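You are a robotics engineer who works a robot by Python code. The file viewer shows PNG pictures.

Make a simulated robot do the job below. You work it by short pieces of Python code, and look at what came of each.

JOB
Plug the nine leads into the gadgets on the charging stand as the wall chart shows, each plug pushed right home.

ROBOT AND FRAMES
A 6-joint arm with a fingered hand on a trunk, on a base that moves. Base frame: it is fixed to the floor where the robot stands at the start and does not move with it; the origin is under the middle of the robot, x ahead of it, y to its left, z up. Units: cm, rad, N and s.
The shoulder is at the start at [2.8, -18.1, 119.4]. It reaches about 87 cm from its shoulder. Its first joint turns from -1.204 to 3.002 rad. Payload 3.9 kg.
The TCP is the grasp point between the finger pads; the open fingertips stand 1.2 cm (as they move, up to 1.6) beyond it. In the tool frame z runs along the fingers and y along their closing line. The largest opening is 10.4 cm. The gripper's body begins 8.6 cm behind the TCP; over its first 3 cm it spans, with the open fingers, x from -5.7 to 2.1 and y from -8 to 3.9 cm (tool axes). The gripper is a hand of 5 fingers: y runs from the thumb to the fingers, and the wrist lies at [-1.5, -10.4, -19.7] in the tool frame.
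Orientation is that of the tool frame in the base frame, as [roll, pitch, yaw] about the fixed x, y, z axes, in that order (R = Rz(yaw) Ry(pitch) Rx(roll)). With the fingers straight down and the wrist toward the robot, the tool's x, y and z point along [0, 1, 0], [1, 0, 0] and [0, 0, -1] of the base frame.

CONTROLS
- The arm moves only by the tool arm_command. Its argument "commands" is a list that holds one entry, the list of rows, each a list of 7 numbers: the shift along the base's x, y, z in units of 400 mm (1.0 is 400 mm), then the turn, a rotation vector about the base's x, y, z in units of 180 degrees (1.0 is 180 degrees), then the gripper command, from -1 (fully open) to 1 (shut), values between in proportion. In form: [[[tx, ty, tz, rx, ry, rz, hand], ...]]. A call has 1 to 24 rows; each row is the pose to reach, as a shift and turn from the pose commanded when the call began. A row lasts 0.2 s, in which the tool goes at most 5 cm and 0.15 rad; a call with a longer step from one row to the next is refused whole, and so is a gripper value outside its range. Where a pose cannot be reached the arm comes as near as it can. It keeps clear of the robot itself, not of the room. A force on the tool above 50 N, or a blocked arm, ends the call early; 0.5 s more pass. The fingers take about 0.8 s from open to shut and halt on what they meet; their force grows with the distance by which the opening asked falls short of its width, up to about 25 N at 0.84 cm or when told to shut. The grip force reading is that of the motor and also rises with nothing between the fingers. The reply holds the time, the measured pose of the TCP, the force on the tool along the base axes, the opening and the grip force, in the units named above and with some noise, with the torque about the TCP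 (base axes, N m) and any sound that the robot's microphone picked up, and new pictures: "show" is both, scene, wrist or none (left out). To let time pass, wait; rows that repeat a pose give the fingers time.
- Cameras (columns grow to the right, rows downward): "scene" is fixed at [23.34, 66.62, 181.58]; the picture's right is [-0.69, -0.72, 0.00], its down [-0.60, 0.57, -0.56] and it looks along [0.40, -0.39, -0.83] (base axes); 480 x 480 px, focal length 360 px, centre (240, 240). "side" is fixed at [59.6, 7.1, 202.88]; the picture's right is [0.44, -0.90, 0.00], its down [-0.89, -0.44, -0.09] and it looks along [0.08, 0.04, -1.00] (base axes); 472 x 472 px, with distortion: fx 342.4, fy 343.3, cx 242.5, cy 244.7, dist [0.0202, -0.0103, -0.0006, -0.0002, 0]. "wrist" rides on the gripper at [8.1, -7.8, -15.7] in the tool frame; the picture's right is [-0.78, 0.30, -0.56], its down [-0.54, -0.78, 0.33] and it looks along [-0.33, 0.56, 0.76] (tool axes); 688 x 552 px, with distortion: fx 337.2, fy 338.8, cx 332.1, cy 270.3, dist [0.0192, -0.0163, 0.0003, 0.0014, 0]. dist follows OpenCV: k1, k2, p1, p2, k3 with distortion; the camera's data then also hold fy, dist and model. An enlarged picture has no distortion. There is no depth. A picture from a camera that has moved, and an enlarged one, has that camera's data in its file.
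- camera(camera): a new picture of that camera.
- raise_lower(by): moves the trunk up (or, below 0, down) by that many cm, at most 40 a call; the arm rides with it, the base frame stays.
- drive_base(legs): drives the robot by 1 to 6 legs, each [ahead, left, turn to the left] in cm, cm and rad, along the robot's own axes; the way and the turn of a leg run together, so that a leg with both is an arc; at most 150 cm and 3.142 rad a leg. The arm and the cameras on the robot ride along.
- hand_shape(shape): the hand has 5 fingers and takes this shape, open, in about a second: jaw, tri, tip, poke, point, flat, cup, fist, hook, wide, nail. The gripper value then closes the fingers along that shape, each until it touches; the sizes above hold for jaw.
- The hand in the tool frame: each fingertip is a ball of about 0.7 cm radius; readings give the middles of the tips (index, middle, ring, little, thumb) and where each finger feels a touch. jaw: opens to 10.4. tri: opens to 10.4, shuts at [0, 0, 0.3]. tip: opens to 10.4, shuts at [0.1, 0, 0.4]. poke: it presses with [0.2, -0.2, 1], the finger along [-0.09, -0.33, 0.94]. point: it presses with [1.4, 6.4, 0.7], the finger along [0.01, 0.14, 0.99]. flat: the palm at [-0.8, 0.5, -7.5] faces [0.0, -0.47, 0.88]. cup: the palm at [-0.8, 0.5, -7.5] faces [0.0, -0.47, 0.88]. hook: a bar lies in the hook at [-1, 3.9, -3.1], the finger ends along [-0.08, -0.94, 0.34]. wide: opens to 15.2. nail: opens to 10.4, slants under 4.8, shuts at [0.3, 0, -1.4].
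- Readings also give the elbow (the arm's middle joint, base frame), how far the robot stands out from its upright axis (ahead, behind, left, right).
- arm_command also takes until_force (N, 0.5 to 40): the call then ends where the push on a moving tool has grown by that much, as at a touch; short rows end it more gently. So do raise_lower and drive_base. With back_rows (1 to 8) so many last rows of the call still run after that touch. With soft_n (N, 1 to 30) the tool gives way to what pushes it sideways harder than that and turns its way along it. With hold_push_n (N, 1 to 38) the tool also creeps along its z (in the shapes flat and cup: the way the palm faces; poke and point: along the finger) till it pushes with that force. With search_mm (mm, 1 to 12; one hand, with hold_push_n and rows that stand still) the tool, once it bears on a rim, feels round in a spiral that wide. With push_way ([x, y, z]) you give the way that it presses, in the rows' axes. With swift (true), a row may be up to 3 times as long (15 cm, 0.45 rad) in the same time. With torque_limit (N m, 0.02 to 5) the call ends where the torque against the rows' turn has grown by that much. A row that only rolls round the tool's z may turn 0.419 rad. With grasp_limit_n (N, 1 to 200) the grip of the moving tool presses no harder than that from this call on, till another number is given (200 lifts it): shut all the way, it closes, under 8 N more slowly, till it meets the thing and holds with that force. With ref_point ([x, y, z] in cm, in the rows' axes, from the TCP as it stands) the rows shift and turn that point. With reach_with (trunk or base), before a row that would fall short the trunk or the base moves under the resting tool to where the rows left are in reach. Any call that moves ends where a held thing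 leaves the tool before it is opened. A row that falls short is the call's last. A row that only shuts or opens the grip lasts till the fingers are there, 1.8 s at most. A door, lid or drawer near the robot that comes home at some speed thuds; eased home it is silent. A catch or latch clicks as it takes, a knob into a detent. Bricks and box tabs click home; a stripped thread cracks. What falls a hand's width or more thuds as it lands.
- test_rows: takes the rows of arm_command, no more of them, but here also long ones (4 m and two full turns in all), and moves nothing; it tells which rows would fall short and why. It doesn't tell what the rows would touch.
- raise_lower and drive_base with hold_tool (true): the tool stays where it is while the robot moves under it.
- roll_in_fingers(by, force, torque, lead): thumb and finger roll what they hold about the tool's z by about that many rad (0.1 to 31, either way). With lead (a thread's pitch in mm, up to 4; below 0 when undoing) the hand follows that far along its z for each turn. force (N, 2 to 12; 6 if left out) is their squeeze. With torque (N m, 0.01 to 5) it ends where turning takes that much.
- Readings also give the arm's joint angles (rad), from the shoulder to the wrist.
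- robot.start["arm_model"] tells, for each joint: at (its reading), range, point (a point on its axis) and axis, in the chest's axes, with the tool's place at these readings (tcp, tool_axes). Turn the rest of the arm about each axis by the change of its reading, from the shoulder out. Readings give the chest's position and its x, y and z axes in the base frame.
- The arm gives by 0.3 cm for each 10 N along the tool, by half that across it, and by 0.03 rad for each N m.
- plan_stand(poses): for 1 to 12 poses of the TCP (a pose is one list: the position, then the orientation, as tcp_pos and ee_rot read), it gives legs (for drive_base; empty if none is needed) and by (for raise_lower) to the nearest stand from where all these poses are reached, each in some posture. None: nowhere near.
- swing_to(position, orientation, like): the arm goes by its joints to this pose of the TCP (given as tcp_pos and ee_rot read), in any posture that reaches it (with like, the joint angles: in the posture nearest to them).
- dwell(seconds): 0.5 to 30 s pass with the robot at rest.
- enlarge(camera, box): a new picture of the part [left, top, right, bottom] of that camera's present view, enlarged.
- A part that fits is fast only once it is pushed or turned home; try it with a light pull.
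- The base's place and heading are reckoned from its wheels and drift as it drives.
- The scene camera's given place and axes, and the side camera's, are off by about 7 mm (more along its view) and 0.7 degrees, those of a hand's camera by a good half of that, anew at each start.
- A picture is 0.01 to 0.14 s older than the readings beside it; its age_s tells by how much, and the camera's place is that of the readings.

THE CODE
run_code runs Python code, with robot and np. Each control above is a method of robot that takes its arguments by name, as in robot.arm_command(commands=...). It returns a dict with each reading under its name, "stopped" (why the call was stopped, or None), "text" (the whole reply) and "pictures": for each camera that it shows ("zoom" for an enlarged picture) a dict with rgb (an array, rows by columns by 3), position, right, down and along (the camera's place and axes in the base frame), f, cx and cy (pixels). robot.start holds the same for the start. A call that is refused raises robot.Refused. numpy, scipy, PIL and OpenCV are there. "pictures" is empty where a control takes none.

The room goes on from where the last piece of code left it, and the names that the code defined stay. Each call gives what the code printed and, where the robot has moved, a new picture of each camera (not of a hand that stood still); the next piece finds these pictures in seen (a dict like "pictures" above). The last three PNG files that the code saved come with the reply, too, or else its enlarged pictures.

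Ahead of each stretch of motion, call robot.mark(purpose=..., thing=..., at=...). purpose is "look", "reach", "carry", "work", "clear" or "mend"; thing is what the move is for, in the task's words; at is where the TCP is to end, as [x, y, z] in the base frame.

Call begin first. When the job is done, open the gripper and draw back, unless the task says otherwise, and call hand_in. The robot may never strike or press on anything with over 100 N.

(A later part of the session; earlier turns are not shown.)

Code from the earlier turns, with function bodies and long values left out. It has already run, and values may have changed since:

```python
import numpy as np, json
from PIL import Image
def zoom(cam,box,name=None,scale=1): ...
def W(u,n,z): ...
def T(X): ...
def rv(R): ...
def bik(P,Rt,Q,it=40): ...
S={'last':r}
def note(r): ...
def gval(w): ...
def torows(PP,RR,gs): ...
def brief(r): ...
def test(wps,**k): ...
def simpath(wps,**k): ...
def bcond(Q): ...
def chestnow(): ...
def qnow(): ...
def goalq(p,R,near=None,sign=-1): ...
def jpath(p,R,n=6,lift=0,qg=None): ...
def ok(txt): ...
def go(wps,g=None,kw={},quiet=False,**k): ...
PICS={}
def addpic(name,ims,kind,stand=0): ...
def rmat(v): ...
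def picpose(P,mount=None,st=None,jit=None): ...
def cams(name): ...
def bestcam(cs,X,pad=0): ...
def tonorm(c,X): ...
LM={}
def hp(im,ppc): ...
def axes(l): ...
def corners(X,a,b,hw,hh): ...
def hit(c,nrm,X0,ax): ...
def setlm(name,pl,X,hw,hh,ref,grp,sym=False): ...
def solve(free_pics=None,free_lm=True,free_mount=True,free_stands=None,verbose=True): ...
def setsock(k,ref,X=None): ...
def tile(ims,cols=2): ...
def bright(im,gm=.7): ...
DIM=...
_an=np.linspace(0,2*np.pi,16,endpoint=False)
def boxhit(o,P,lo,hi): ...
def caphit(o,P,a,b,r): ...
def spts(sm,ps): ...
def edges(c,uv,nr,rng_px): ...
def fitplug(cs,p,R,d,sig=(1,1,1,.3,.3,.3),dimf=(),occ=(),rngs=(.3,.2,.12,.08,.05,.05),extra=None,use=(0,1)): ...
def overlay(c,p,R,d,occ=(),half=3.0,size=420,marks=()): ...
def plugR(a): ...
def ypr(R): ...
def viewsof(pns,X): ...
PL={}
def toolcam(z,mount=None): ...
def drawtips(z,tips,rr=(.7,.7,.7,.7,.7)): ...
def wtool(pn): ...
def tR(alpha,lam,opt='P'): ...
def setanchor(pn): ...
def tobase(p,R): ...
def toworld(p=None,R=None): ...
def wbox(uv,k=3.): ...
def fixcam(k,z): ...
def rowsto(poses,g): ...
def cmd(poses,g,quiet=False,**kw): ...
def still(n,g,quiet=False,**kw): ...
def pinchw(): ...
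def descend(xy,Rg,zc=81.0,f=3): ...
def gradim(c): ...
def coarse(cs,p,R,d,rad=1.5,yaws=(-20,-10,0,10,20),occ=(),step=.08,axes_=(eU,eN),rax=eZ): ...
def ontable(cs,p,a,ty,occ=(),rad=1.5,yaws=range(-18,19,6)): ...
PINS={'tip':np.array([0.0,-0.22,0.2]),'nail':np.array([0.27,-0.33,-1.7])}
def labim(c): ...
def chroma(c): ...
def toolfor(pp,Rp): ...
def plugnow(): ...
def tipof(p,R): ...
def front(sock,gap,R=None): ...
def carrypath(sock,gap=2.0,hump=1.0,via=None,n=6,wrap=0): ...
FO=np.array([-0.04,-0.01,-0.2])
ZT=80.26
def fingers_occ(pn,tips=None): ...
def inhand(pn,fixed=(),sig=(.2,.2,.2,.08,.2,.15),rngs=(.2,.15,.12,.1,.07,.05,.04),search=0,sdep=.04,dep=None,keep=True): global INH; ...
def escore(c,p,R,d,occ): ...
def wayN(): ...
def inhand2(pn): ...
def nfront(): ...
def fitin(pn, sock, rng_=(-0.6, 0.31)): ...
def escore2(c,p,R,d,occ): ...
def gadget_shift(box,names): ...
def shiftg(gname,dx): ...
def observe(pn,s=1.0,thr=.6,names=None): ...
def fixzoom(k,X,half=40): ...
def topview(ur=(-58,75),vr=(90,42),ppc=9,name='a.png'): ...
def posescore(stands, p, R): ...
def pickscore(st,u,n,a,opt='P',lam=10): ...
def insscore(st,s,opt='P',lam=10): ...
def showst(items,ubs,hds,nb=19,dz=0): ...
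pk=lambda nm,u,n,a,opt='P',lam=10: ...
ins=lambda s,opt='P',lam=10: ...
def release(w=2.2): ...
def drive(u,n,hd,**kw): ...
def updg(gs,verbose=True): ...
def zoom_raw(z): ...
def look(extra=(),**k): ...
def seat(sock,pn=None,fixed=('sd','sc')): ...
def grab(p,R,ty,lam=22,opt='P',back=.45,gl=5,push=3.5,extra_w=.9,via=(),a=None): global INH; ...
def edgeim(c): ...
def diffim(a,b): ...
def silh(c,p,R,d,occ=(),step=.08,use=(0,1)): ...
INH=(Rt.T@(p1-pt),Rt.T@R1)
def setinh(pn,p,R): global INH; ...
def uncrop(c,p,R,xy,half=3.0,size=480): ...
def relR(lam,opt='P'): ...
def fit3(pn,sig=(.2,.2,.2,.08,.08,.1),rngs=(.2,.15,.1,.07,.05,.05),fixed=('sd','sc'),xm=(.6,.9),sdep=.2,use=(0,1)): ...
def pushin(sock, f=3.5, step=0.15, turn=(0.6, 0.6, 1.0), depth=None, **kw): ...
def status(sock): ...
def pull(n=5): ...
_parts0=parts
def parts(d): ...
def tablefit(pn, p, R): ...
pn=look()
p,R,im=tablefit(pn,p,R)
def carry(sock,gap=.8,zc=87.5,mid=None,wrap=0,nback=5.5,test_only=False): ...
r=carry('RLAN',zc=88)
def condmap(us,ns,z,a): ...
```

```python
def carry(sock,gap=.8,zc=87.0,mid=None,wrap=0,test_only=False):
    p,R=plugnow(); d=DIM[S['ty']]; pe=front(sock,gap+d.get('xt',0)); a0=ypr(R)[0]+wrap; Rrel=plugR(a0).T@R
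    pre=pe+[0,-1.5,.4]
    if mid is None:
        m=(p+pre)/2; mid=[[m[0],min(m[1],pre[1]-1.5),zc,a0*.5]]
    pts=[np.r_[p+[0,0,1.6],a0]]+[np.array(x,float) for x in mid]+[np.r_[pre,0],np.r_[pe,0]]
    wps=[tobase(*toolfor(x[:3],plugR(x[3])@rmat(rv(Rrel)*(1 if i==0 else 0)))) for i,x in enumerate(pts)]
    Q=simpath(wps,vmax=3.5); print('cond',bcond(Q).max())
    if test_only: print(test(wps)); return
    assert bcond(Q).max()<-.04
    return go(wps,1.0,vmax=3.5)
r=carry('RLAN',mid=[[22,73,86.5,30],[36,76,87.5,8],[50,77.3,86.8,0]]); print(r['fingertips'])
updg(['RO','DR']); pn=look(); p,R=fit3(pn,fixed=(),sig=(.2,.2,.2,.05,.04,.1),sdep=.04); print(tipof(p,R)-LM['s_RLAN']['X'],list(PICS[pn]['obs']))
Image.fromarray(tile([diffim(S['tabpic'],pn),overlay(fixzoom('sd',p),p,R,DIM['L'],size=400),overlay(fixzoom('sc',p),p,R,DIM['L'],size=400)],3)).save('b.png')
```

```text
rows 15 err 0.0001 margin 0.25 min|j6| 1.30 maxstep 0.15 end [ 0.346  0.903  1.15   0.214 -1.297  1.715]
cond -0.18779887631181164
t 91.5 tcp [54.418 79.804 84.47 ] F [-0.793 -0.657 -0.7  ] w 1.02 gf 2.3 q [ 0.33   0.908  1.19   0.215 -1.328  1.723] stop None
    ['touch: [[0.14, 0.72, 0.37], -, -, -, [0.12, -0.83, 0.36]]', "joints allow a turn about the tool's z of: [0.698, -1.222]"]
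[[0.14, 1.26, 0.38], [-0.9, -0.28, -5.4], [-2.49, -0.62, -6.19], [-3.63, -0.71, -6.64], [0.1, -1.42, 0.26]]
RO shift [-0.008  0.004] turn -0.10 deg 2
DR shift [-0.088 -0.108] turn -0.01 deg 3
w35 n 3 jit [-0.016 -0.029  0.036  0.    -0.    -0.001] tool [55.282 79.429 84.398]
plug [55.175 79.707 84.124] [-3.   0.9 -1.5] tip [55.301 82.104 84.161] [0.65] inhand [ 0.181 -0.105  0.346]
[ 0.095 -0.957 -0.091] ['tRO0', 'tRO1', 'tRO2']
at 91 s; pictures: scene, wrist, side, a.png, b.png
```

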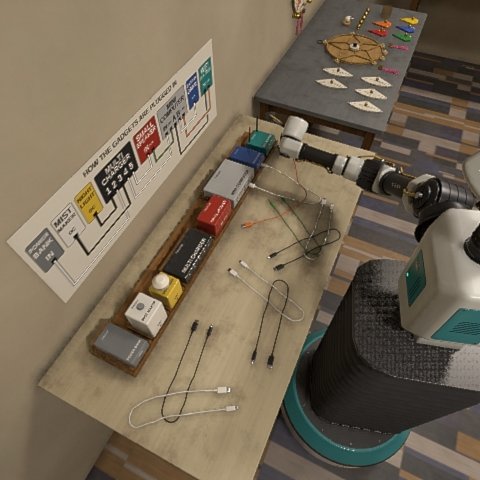

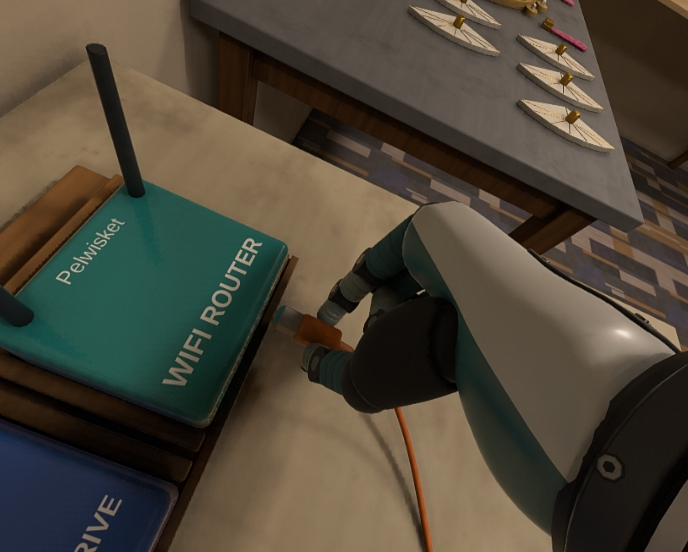

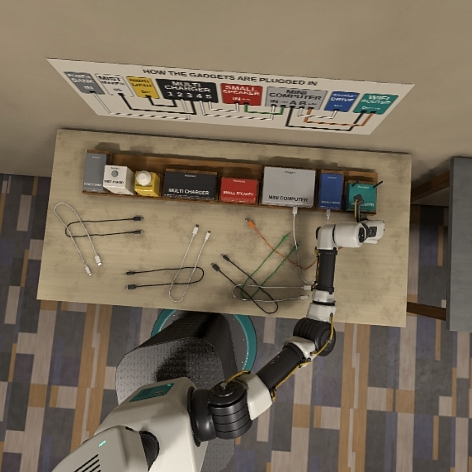

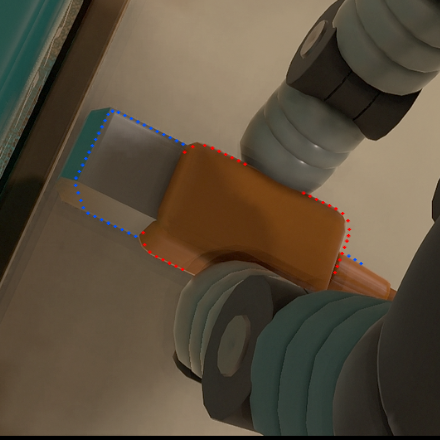

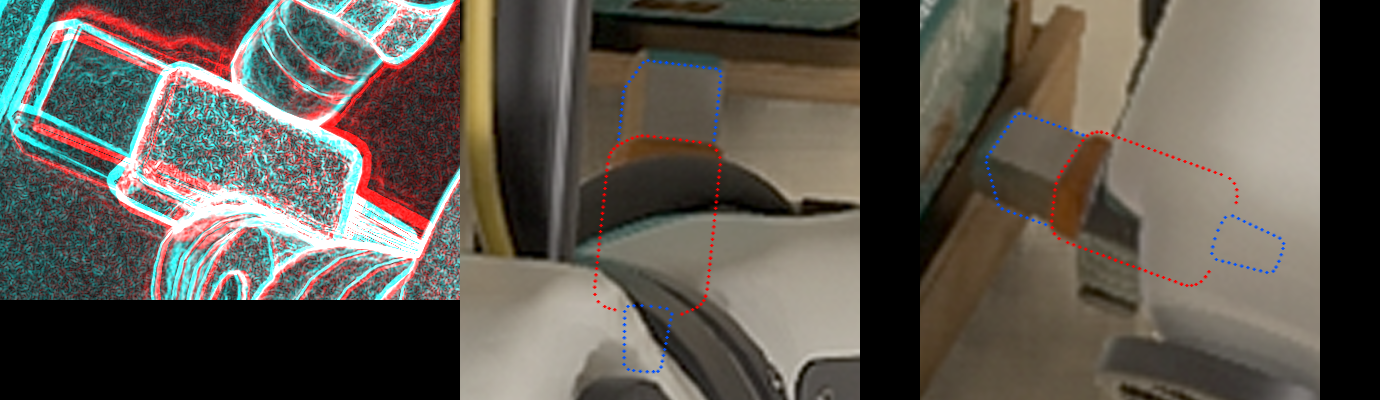

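```python
p,R=fit3(pn,xm=(1.35,1.0),sig=(.15,.15,.15,.05,.05,.08),sdep=.06,rngs=(.12,.1,.07,.05)); print(tipof(p,R)-LM['s_RLAN']['X'])
robot.mark(purpose='work',thing='orange plug into WIFI ROUTER LAN',at=list(W(54.4,81.8,84.55)))
r=pushin('RLAN',grasp_limit_n=7); print(r['fingertips']); p,R=status('RLAN')
```

```text
plug [55.201 79.7   84.061] [-2.8  1.7 -1.3] tip [55.317 82.096 84.134] [0.65, 0.5, 0.39] inhand [ 0.155 -0.078  0.403]
[ 0.111 -0.965 -0.119]
t 94.4 tcp [54.516 81.237 84.65 ] F [ 0.184 -2.004  0.2  ] w 1.12 gf 6.5 q [ 0.431  0.873  1.096  0.187 -1.295  1.613] stop stopped in row 12: the force on the tool changed by as much as was asked; the commanded pose now lies on the row's line, as far along as the tool got
    ['touch: [[0.04, 0.73, 0.35], -, -, -, [-0.08, -0.75, 0.29]]', "joints allow a turn about the tool's z of: [0.524, -1.222]", "stopped in row 12: the force on the tool changed by as much as was asked; the commanded pose now lies on the row's line, as far along as the tool got"]
tip-socket [0.105 0.461 0.019] home at 1.13
[[0.14, 1.26, 0.38], [-0.91, -0.19, -5.77], [-2.54, -0.39, -6.54], [-3.72, -0.56, -6.96], [-0.01, -1.32, 0.27]]
RO shift [-0.038  0.104] turn -0.14 deg 2
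w36 n 3 jit [ 0.065 -0.037 -0.021  0.    -0.    -0.002] tool [55.323 80.84  84.498]
fit 6.39 [55.268 81.008 84.134] [1.8 1.6 0.1] tip-socket [ 0.018  0.245 -0.053] depth by centre 0.25 of 1.13 [0.94] inhand [ 0.058 -0.041  0.398]
at 94 s; pictures: scene, wrist, side, a.png
```

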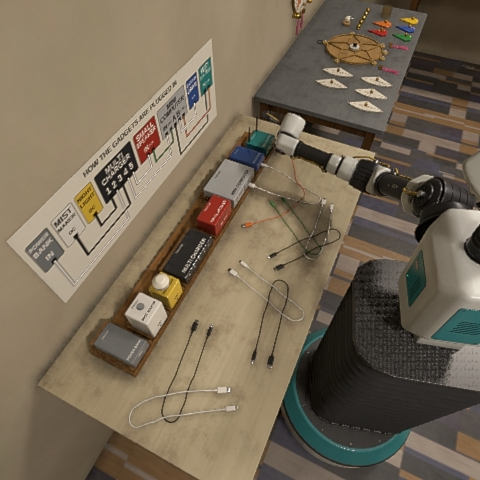

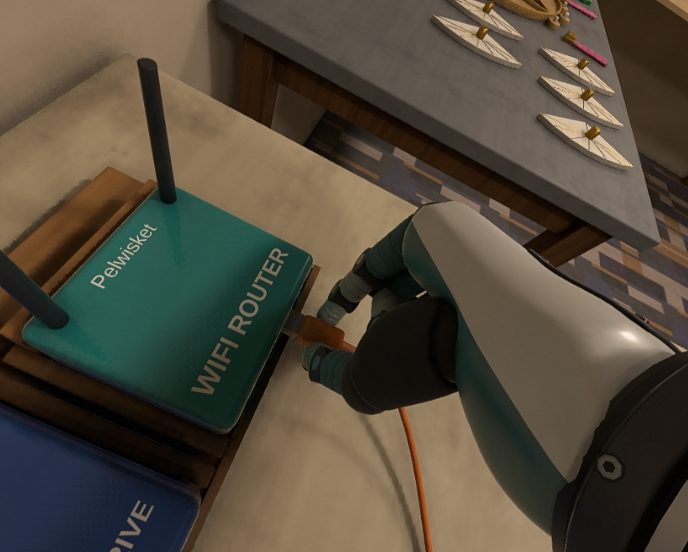

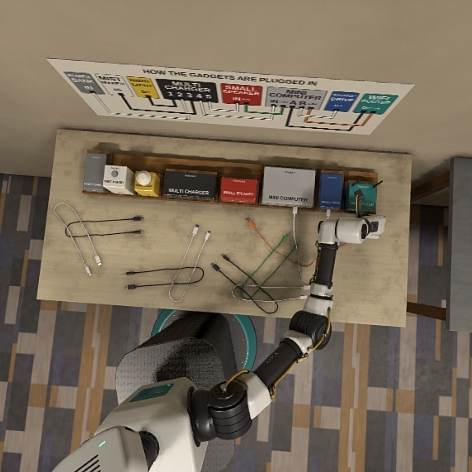

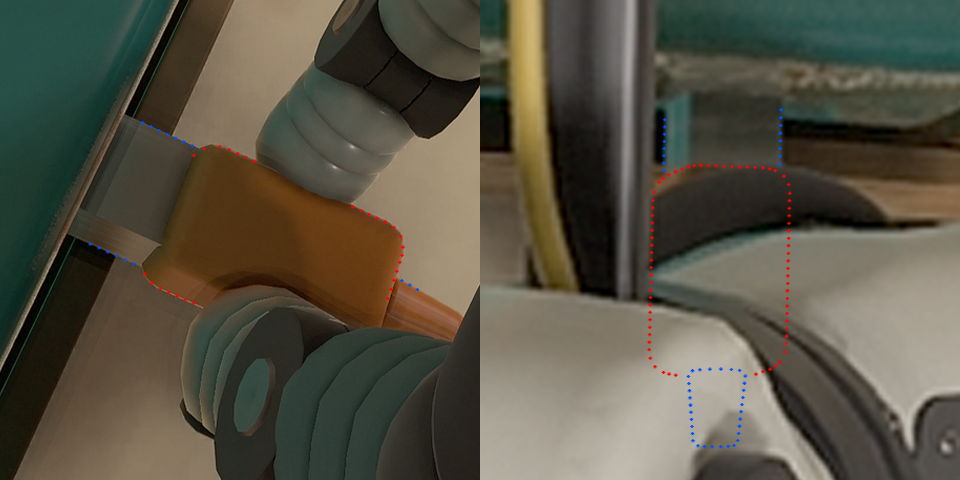

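```python
def heard(r): return [l for l in r['text'].split('\n') if l.startswith('heard')]
def press(stages=((10,9,4),(14,16,10))):
    for gl,f,n in stages:
        r=still(n,1.0,quiet=True,grasp_limit_n=gl,hold_push_n=f,push_way=wayN())
        print('t',r['clock'],'tcp',T(r['tcp_pos']),'F',T(r['ft_force']),'gf',r['finger_force'],'tips',r['fingertips'][0],r['fingertips'][4],heard(r),r['stopped'])
        if r['stopped']: break
    return r
r=press(); p,R=status('RLAN')
```

```text
t 95.4 tcp [54.595 81.356 84.48 ] F [-0.207 -4.106 -0.1  ] gf 9.9 tips [0.14, 1.26, 0.38] [-0.01, -1.32, 0.27] [] None
t 97.6 tcp [54.58  82.006 84.47 ] F [ -1.102 -14.921   2.8  ] gf 13.9 tips [0.19, 1.07, 0.43] [-0.19, -1.31, 0.27] [] None
RO shift [-0.045  0.108] turn 0.00 deg 1
w37 n 3 jit [ 0.018 -0.005 -0.071 -0.     0.    -0.   ] tool [55.426 81.594 84.55 ]
fit 7.04 [55.429 81.378 84.094] [ 5.  -0.1  1.2] tip-socket [ 0.041  0.603 -0.164] depth by centre 0.61 of 1.13 [0.87] inhand [-0.336  0.004  0.377]
at 98 s; pictures: scene, wrist, side, a.png
```

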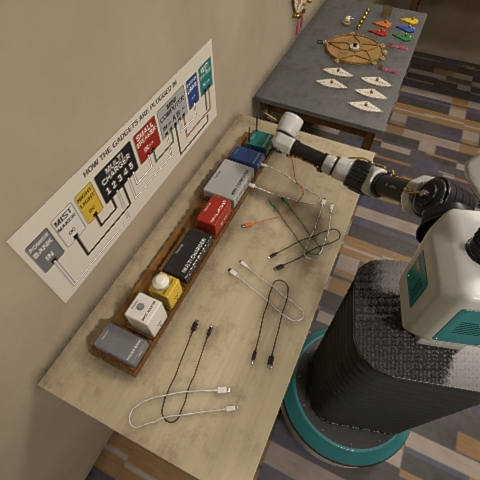

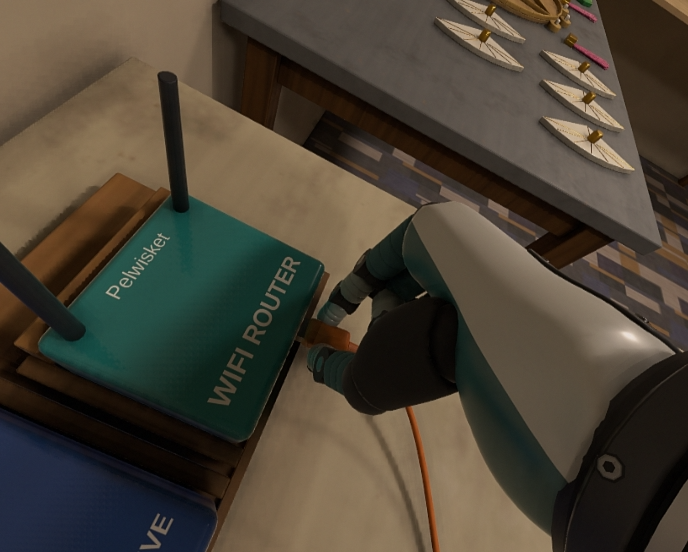

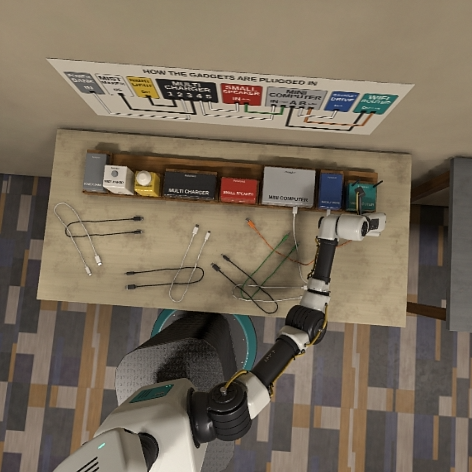

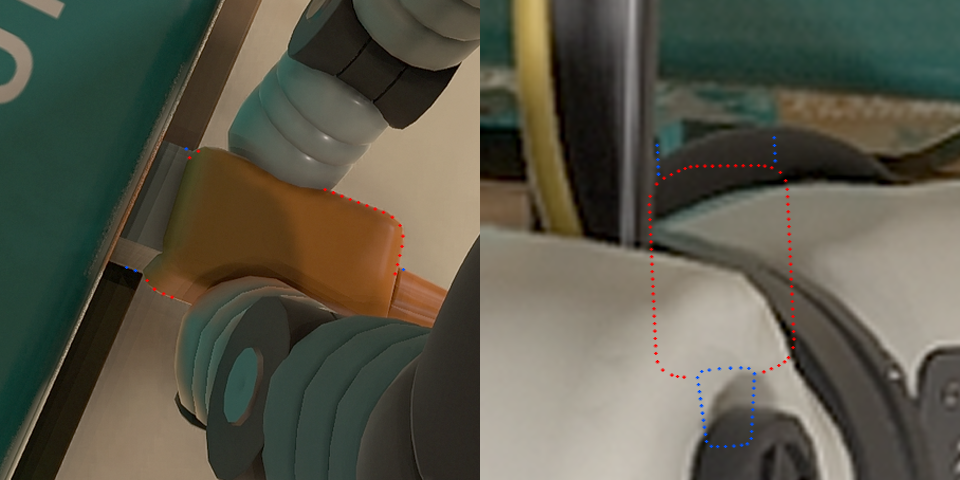

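```python
def press2(d,gl,f,n):
    pw_,Rw=toworld(); r=cmd([tobase(pw_+np.array([d[0],0,d[1]])*min(1,i/2),Rw) for i in range(1,n+1)],1.0,quiet=True,grasp_limit_n=gl,hold_push_n=f,push_way=wayN())
    print('t',r['clock'],'tcp',T(r['tcp_pos']),'F',T(r['ft_force']),'mean',T(r['mean force']) if 'mean force' in r else None,'gf',r['finger_force'],'tips',r['fingertips'][0],r['fingertips'][4],heard(r),r['stopped']); return r
r=press2((-.17,.13),20,20,8); p,R=status('RLAN')
```

```text
t 99.8 tcp [54.406 82.632 84.67 ] F [ -1.345 -14.719   0.1  ] mean [ -0.882 -14.771   0.79 ] gf 19.8 tips [0.19, 1.07, 0.43] [-0.34, -1.26, 0.19] ['heard: snap'] None
RO shift [-0.047  0.107] turn 0.00 deg 1
w38 n 3 jit [-0.144 -0.182  0.021 -0.001  0.    -0.001] tool [55.256 82.266 84.64 ]
fit 8.3 [55.282 81.852 84.138] [3.2 0.2 1.5] tip-socket [-0.027  1.082 -0.105] depth by centre 1.09 of 1.13 [1.0] inhand [-0.537  0.024  0.367]
at 100 s; pictures: scene, wrist, side, a.png
```

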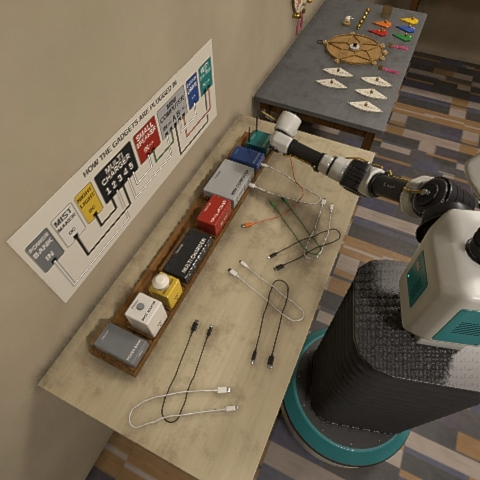

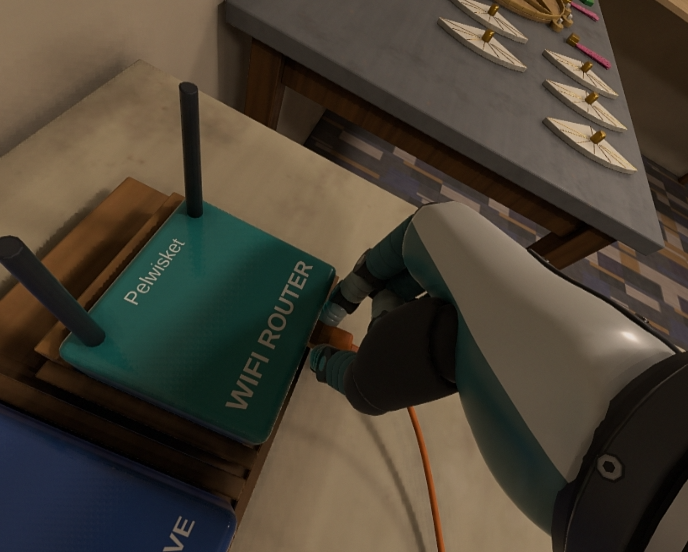

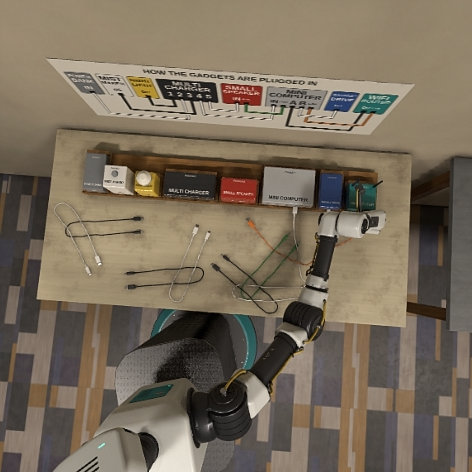

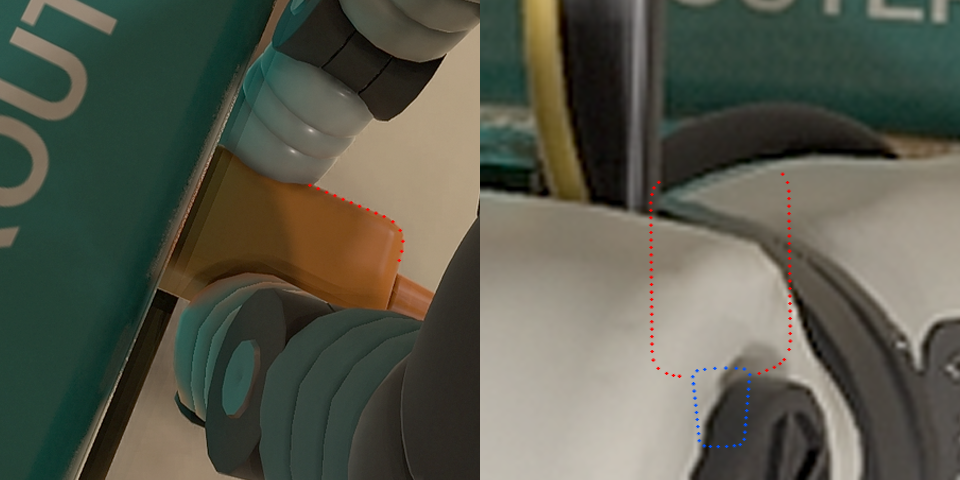

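```python
r=pull(6)
cs=[fixzoom('sd',[17,74,81]),fixzoom('sc',[17,74,81])]
m,im=topview((0,74),(88,44),14,None)
p,R,d,inf=ontable(cs,[16.5,74.5],52,'L',rad=2.5); print(p,ypr(R),inf['inl']); PL['O1']=(p,R,d)
Image.fromarray(im).save('b.png'); Image.fromarray(tile([overlay(c,p,R,d,size=330) for c in cs])).save('a.png')
```

```text
t 101.5 tcp [54.208 81.905 84.49 ] F [ 0.727  1.863 -0.3  ] w 1.12 gf 3.7 q [ 0.482  0.85   1.052  0.161 -1.29   1.585] stop None
    ['mean force: [-1.16, -0.67, 0.41]', 'touch: [[0.11, 0.7, 0.42], -, -, -, [-0.02, -0.77, 0.32]]', "joints allow a turn about the tool's z of: [0.524, -1.222]"]
[16.518 76.202 80.878] [43.2  0.2 -1.1] [0.64, 0.48]
at 102 s; pictures: scene, wrist, side, b.png, a.png
```

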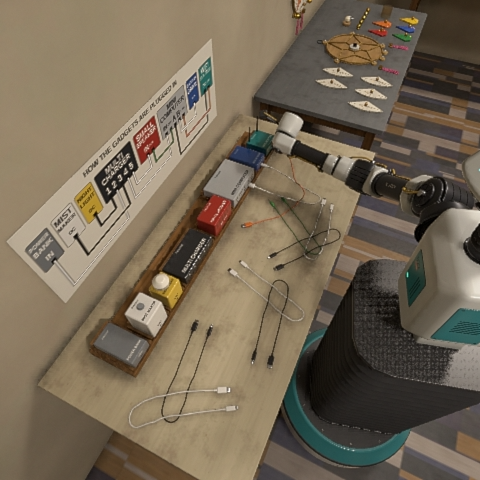

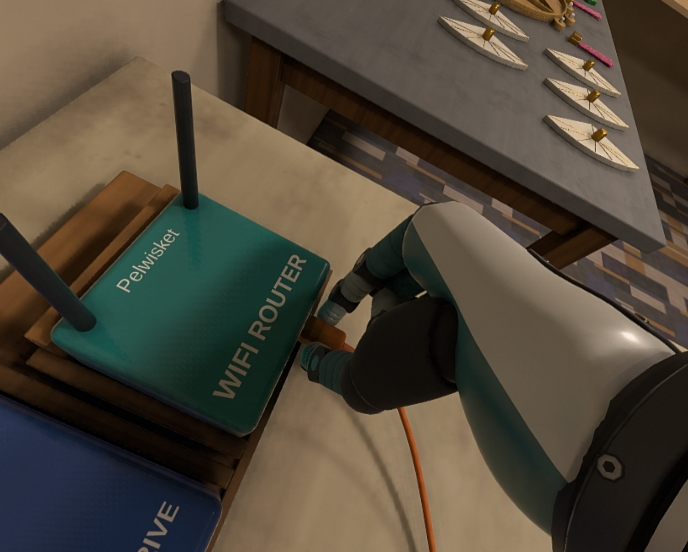

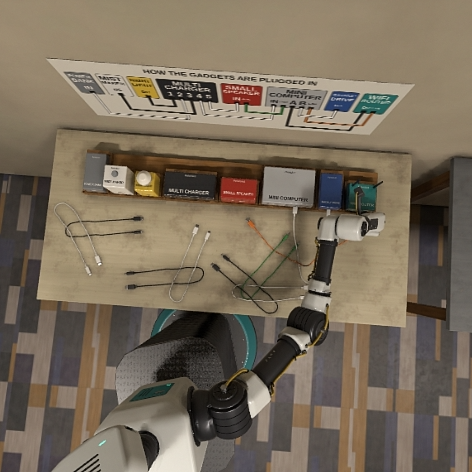

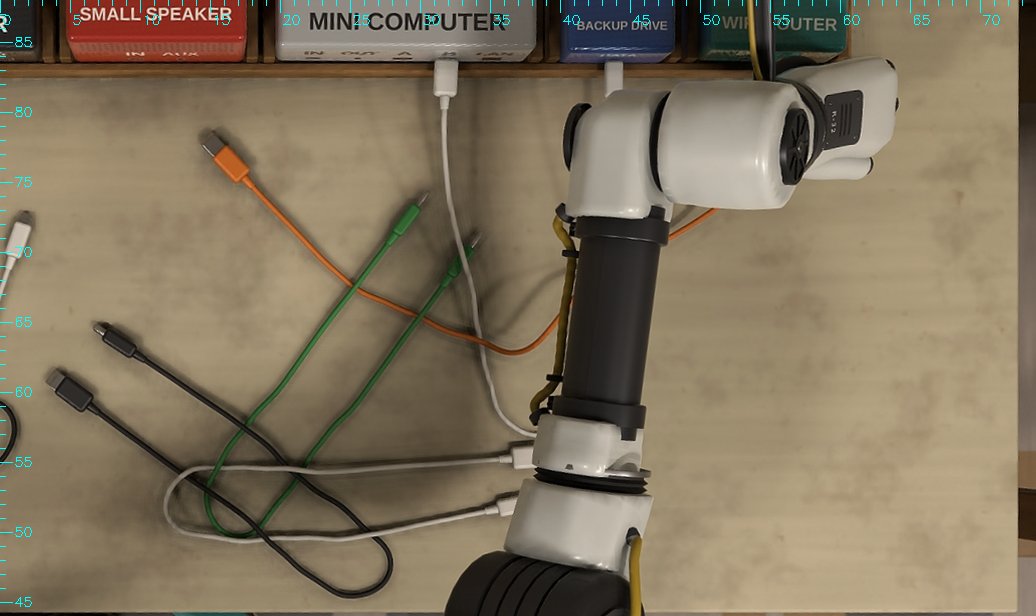

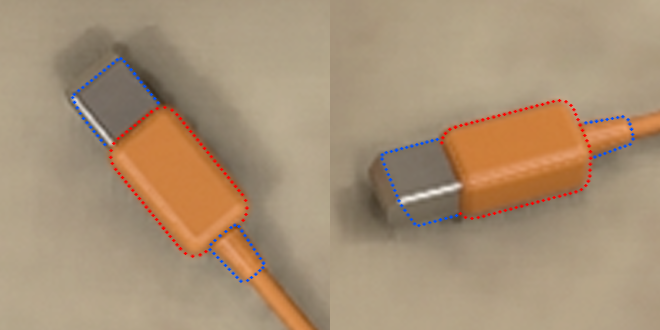

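```python
def pickscore(st,u,n,a,opt='P',lam=10,nail=False): return np.minimum(*[posescore(st,np.array([u,n,z-1.7*nail]),tR(a,lam,opt)) for z in (81,84.5)])
def insscore(st,s,opt='P',lam=10,nail=False): return np.minimum(*[posescore(st,np.array([LM['s_'+s]['X'][0],n,z-1.7*nail]),tR(0,lam,opt)) for n,z in ((82.2,84.4),(78,86))])
pk=lambda nm,u,n,a,opt='P',lam=10,nail=False:(nm,lambda st:pickscore(st,u,n,a,opt,lam,nail))
ins=lambda s,opt='P',lam=10,nail=False:('>'+s,lambda st:insscore(st,s,opt,lam,nail))
items=[pk('G1',29,72.2,-37,'P',15,1),ins('AUX','P',15,1),pk('G2',33,69.3,-35,'P',15,1),ins('OUT','P',15,1),pk('O1',16.5,76.2,43,'P',18),ins('PLAN','P',18),pk('B3A',5.3,60,52,'P',3),ins('PA','P',3),pk('B3D',8.5,63.5,57,'P',5),pk('W2C',1.5,71,-17,'P',10),ins('SIN','P',10)]
showst(items,np.arange(-32,-9,2),(-6,-3,0,3,6,9,12,15),19.5,0)
```

```text
ub -32 .. -10 nb 19.5 dz 0
    G1           >AUX         G2           >OUT         O1           >PLAN        B3A          >PA          B3D          W2C          >SIN        
 -6 ...023444443 344555543221 ..1345654433 ...012344555 999999998765 ......023455 7777531..... ..........00 7888876420.. 3332100..... 334444432110
 -3 ..1234544332 556666654432 .02456544332 ..0234456666 999999999976 .....0234566 66666531.... ........0122 67778875420. 33322110.... 455556543221
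  0 .02345443222 667777766543 024565443222 .02345667777 999999999998 ....02345677 555566420... .......12233 55667777531. 222222210... 566666654332
  3 023554332211 778877777654 135654432211 023456778877 899999999999 ....23466788 3455555420.. .....0123445 345566667531 1111111110.. 666555555543
  6 235543321110 887776666665 345654321100 235667887776 778889999999 ...134677888 .234444531.. ....02344544 .13455566642 00000000000. 655544444444
  9 34543321100. 877666555555 45554322100. 356677877666 666777889999 ..0346677887 ..133334430. ...023455443 ...134555564 .......00000 554443333333
 12 455432110... 766555544444 4555432100.. 456778766655 344556677889 ..2456677777 ...022333420 ..0234554433 .....2344455 ............ 443333322222
 15 45432210.... 765544443333 444543210... 556677765544 ...123456778 .03455566676 ....02223341 ..1345543322 ......133444 ............ 433222222222
at 102 s; pictures: none, as the robot has not moved
```

```python
robot.mark(purpose='clear',thing='orange plug in WIFI ROUTER LAN',at=list(W(36.5,77.5,87.8)))
release(2.2); pw_,Rw=toworld()
wps=[tobase(pw_+[0,-.8,2.0],Rw),tobase(np.array([49,78.5,88]),tR(-6,17)),tobase(np.array([36.5,77.5,87.5]),tR(-25,15))]
Q=simpath(wps); print(bcond(Q).max()); r=go(wps)
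robot.mark(purpose='reach',thing='green plug for SMALL SPEAKER AUX',at=list(W(28.6,71.8,79.4)))
r=drive(-20,19.5,6)
r=note(robot.hand_shape(shape='nail')); S['g']=-1.; PIN=PINS['nail']
updg(['RO','DR','PC']); pn=look(extra=[[29,72.2,80.7],[33,69.3,80.7]]); ims=seat('RLAN')
for k,(u,n,a) in {'G1':(29,72.2,-37),'G2':(33,69.3,-35)}.items():
    cs=[fixzoom('sc',[u,n,80.7])]+viewsof([pn],[u,n,80.7]); p,R,d,inf=ontable(cs,[u,n],a,'G',(),rad=.8,yaws=(-4,0,4)); print(k,p,ypr(R),inf['inl']); PL[k]=(p,R,d); ims+=[overlay(c,p,R,d,size=330) for c in cs]
Image.fromarray(tile(ims,3)).save('a.png')
```

```text
rows 6 err 0.0001 margin 0.01 min|j6| 1.28 maxstep 0.20 end [ 0.571  0.461  1.374 -0.313 -2.001  1.99 ]
-0.21455327072324545
t 106.0 tcp [35.609 77.711 87.54 ] F [ 0.295  0.207 -0.8  ] w 1.98 gf 0.0 q [ 0.569  0.463  1.388 -0.312 -2.014  1.988] stop None
    ["joints allow a turn about the tool's z of: [0.0, -1.745]"]
base [-19.813  19.726] hd 6.1 None [3.5618338459346632, 16.259658454542713, -0.17208024488034024]
RO shift [-0.033  0.009] turn -1.09 deg 3
DR shift [-0.089 -0.108] turn -0.01 deg 3
PC shift [-0.064  0.045] turn -0.30 deg 4
w39 n 11 jit [-0.43   0.058 -0.024  0.001  0.001  0.003] tool [29.212 70.578 87.498]
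stand [ 0.302  0.055 -0.014  0.001 -0.    -0.008] 11 jit [-0.003  0.001 -0.022  0.001  0.     0.   ]
RLAN gap 0.02 off [-0.045 -0.053] [-1.1  1.3 -0.1] [0.52, 0.39]
G1 [28.986 72.262 80.718] [-36.9  -0.3   5.7] [0.17, 0.85]
G2 [32.849 69.283 80.711] [-35.2  -1.    2.6] [0.48, 0.75]
at 118 s; pictures: scene, wrist, side, a.png
```

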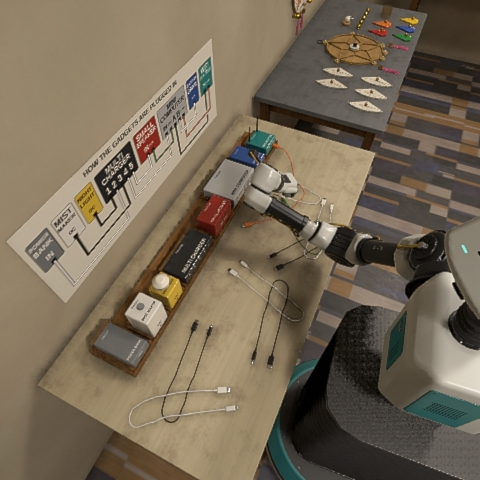

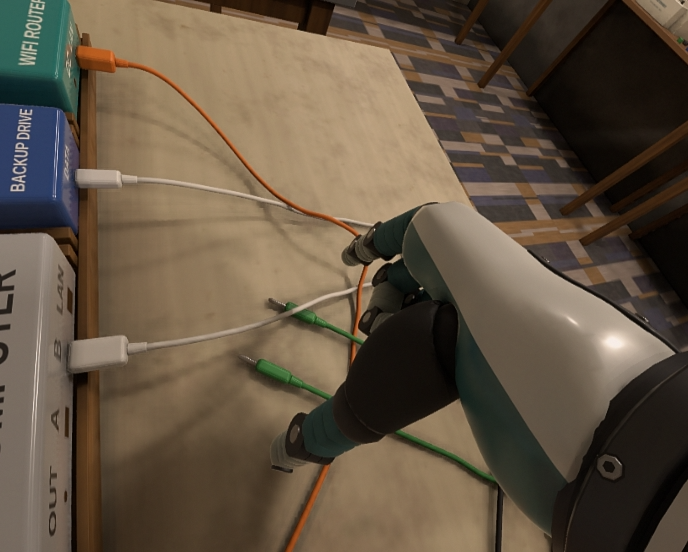

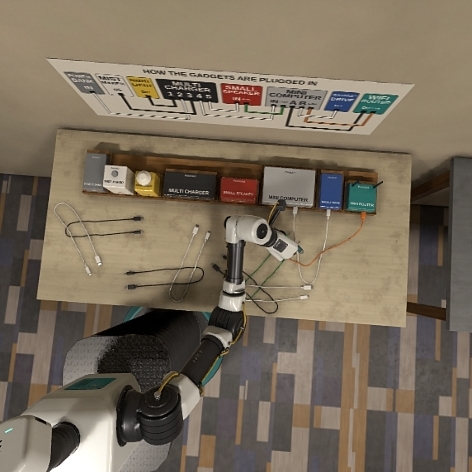

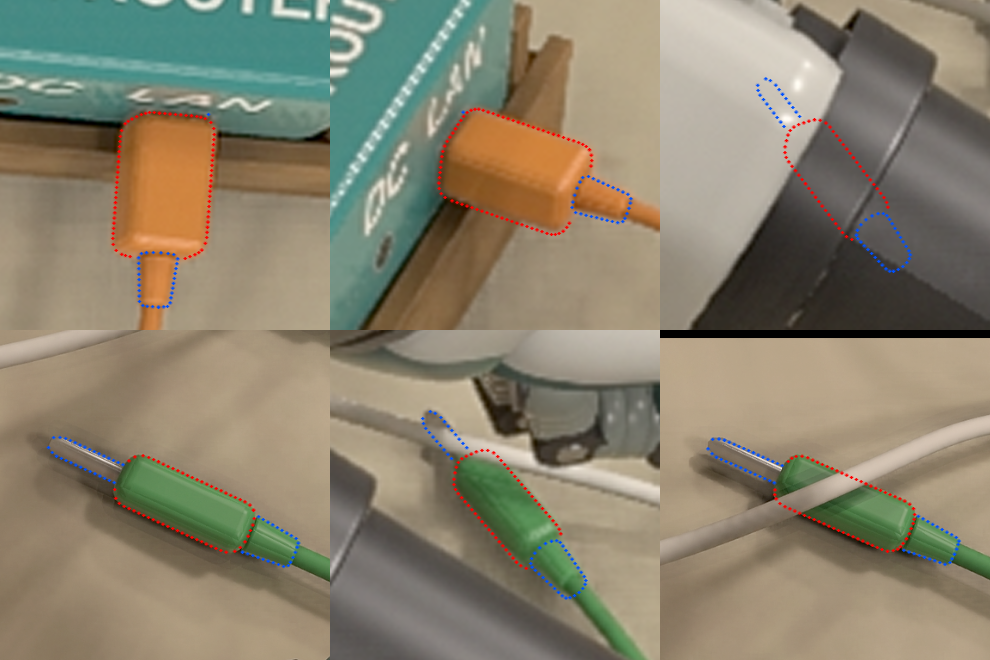

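```python
PINS['nail']=np.array([0.23,-0.12,-1.68]); PIN=PINS['nail']
def grab(p,R,ty,lam=22,opt='P',back=.45,gl=5,push=3.5,extra_w=.9,via=(),a=None,minrows=4,hz=83.0):
    global INH
    S['ty']=ty; S['opt']=opt; a=ypr(R)[0] if a is None else a; Rg=tR(a,lam,opt); x=p-R[:,0]*back
    hov=tobase(np.array([x[0],x[1],hz])-Rg@PIN,Rg); wps=list(via)+[hov]; gv=gval(DIM[ty]['w']+extra_w)
    Q=simpath(wps); assert bcond(Q).max()<-.03
    if abs(gv-S['g'])>.5: minrows=max(minrows,7)
    r=go(wps,gv,minrows=minrows,gwin=(0,.3),quiet=True); print('w',r['gripper_width'])
    r=descend(x,Rg,zc=81.0)
    r=still(4,1.0,grasp_limit_n=gl,hold_push_n=push,push_way=[0,0,-1]); print(r['fingertips'])
    pt,Rt=toworld(); INH=(Rt.T@(p-pt),Rt.T@R); INH[0][1]=np.mean(np.array(r['fingertips'])[[0,4],1])+FO[1]
    return r
p,R,d=PL['G1']; p,R,d,inf=ontable(viewsof([pn],p),p,-37,'G',(),rad=.3,yaws=(-2,0,2)); print(p,ypr(R)); R=plugR(ypr(R)[0])
r=grab(p,R,'G',lam=15,back=.4,extra_w=1.0)
pn=look(); p,R,im=tablefit(pn,p,R); Image.fromarray(im).save('a.png')
```

```text
[28.986 72.264 80.722] [-37.1  -0.5   5.6]
rows 2 err 0.0001 margin 0.01 min|j6| 1.84 maxstep 0.12 end [ 0.591  0.401  1.151 -0.343 -1.837  2.099]
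w 2.03
t 124.2 tcp [28.771 71.964 79.34 ] F [-0.177 -1.004  1.1  ] w 1.88 gf 0.1 q [ 0.578  0.386  1.121 -0.356 -1.801  2.128] stop stopped in row 9: the force on the tool changed by as much as was asked; the commanded pose now lies on the row's line, as far along as the tool got
    ['touch: [-, -, -, -, [-0.22, -1.99, -0.74]]', "joints allow a turn about the tool's z of: [1.047, -4.538]", "stopped in row 9: the force on the tool changed by as much as was asked; the commanded pose now lies on the row's line, as far along as the tool got"]
pinch at [28.859 71.982 81.003]
t 126.3 tcp [28.776 72.005 79.29 ] F [-0.4   -1.025  4.5  ] w 0.55 gf 4.9 q [ 0.583  0.384  1.11  -0.36  -1.796  2.129] stop None
    ['mean force: [0.75, -0.55, 4.34]', 'touch: [[0.12, 0.6, -0.95], -, -, -, [0.11, -0.62, -1.31]]', "joints allow a turn about the tool's z of: [1.047, -4.538]"]
[[0.46, 0.81, -1.39], [-0.98, -0.28, -5.73], [-2.57, -0.61, -6.32], [-3.63, -0.67, -6.94], [0.37, -1.18, -1.62]]
w40 n 6 jit [ 0.014 -0.082  0.1    0.001  0.    -0.   ] tool [29.09  72.182 79.255]
plug [28.959 72.266 80.709] [-34.3  -0.    0.6] [0.55] inhand [ 0.371 -0.148 -1.407] tips in plug frame [-0.052 -0.944  0.204 -0.092  1.054  0.371]
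at 126 s; pictures: scene, wrist, side, a.png
```

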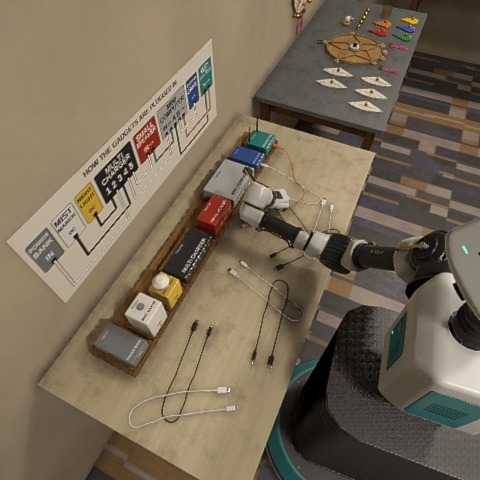

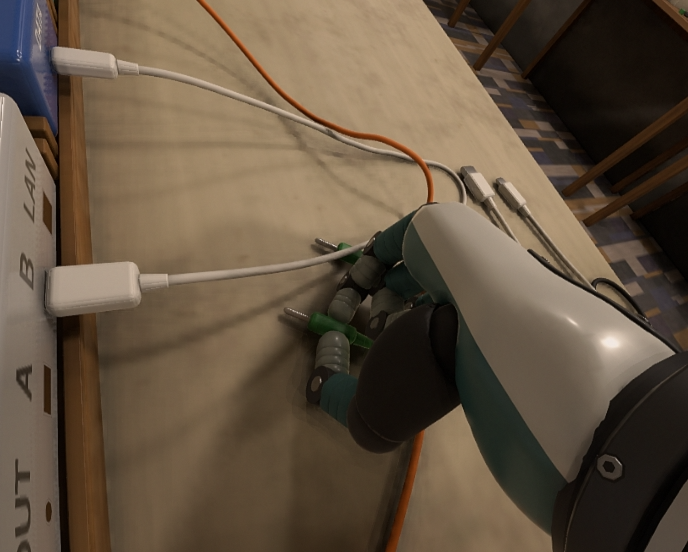

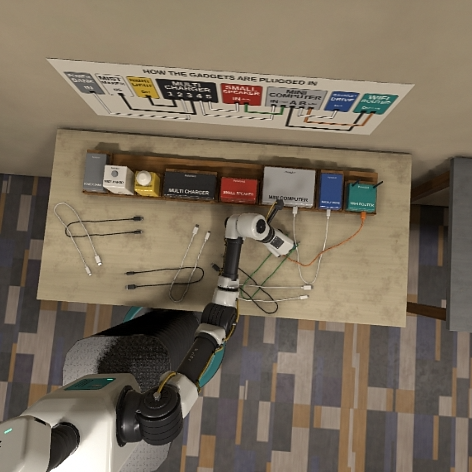

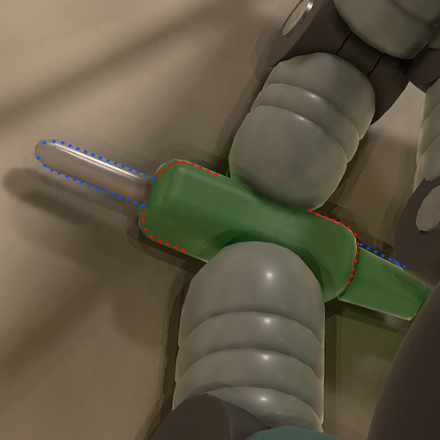

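```python
zb=zoom('wrist',[10,240,125,332]); zc_=zoom('wrist',[20,20,135,112])
PINS['nail']=np.array([0.38,-0.15,-1.68]); PIN=PINS['nail']
robot.mark(purpose='carry',thing='green plug to SMALL SPEAKER AUX',at=list(W(12.8,79.5,82.9)))
r=carry('AUX',mid=[[21,75.5,85.2,-15]]); print(r['fingertips'])
updg(['SP']); pn=look(); p,R=fit3(pn,fixed=(),sig=(.2,.2,.2,.15,.04,.1),sdep=.04); print(tipof(p,R)-LM['s_AUX']['X'],list(PICS[pn]['obs']))
def checkim(pn,p,R):
    d=DIM[S['ty']]; Image.fromarray(tile([diffim(S['tabpic'],pn),overlay(fixzoom('sd',p),p,R,d,size=400),overlay(fixzoom('sc',p),p,R,d,size=400)],3)).save('b.png')
checkim(pn,p,R)
Image.fromarray(bright(tile([zb['rgb'],zc_['rgb']]))).save('c.png')
```

```text
rows 8 err 0.0000 margin 0.18 min|j6| 1.63 maxstep 0.10 end [ 0.594  0.094  1.292 -0.605 -1.633  1.67 ]
cond -0.31721235615543114
t 128.3 tcp [12.517 79.222 82.67 ] F [ 0.186 -0.073 -0.5  ] w 0.43 gf 2.8 q [ 0.595  0.084  1.307 -0.611 -1.651  1.663] stop None
    ['touch: [[0.31, 0.3, -1.41], -, -, -, [0.31, -0.55, -1.52]]', "joints allow a turn about the tool's z of: [1.396, -4.363]"]
[[0.37, 0.84, -1.31], [-0.79, -0.49, -5.35], [-2.48, -0.58, -6.16], [-3.76, -0.69, -6.7], [0.23, -1.19, -1.53]]
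SP shift [ 0.002 -0.007] turn -0.01 deg 3
w41 n 7 jit [-0.001  0.079  0.047  0.001 -0.001  0.001] tool [12.937 79.54  82.675]
plug [12.693 79.602 84.154] [ 0.5 -1.2  6.4] tip [12.669 82.307 84.095] [0.81] inhand [ 0.43  -0.233 -1.418]
[-0.296 -0.728 -0.156] ['tSP0', 'tSP1', 'tSP2', 'tPC1', 'tPC2', 'tPC3', 'tDR1']
at 128 s; pictures: scene, wrist, side, a.png, b.png, c.png
```

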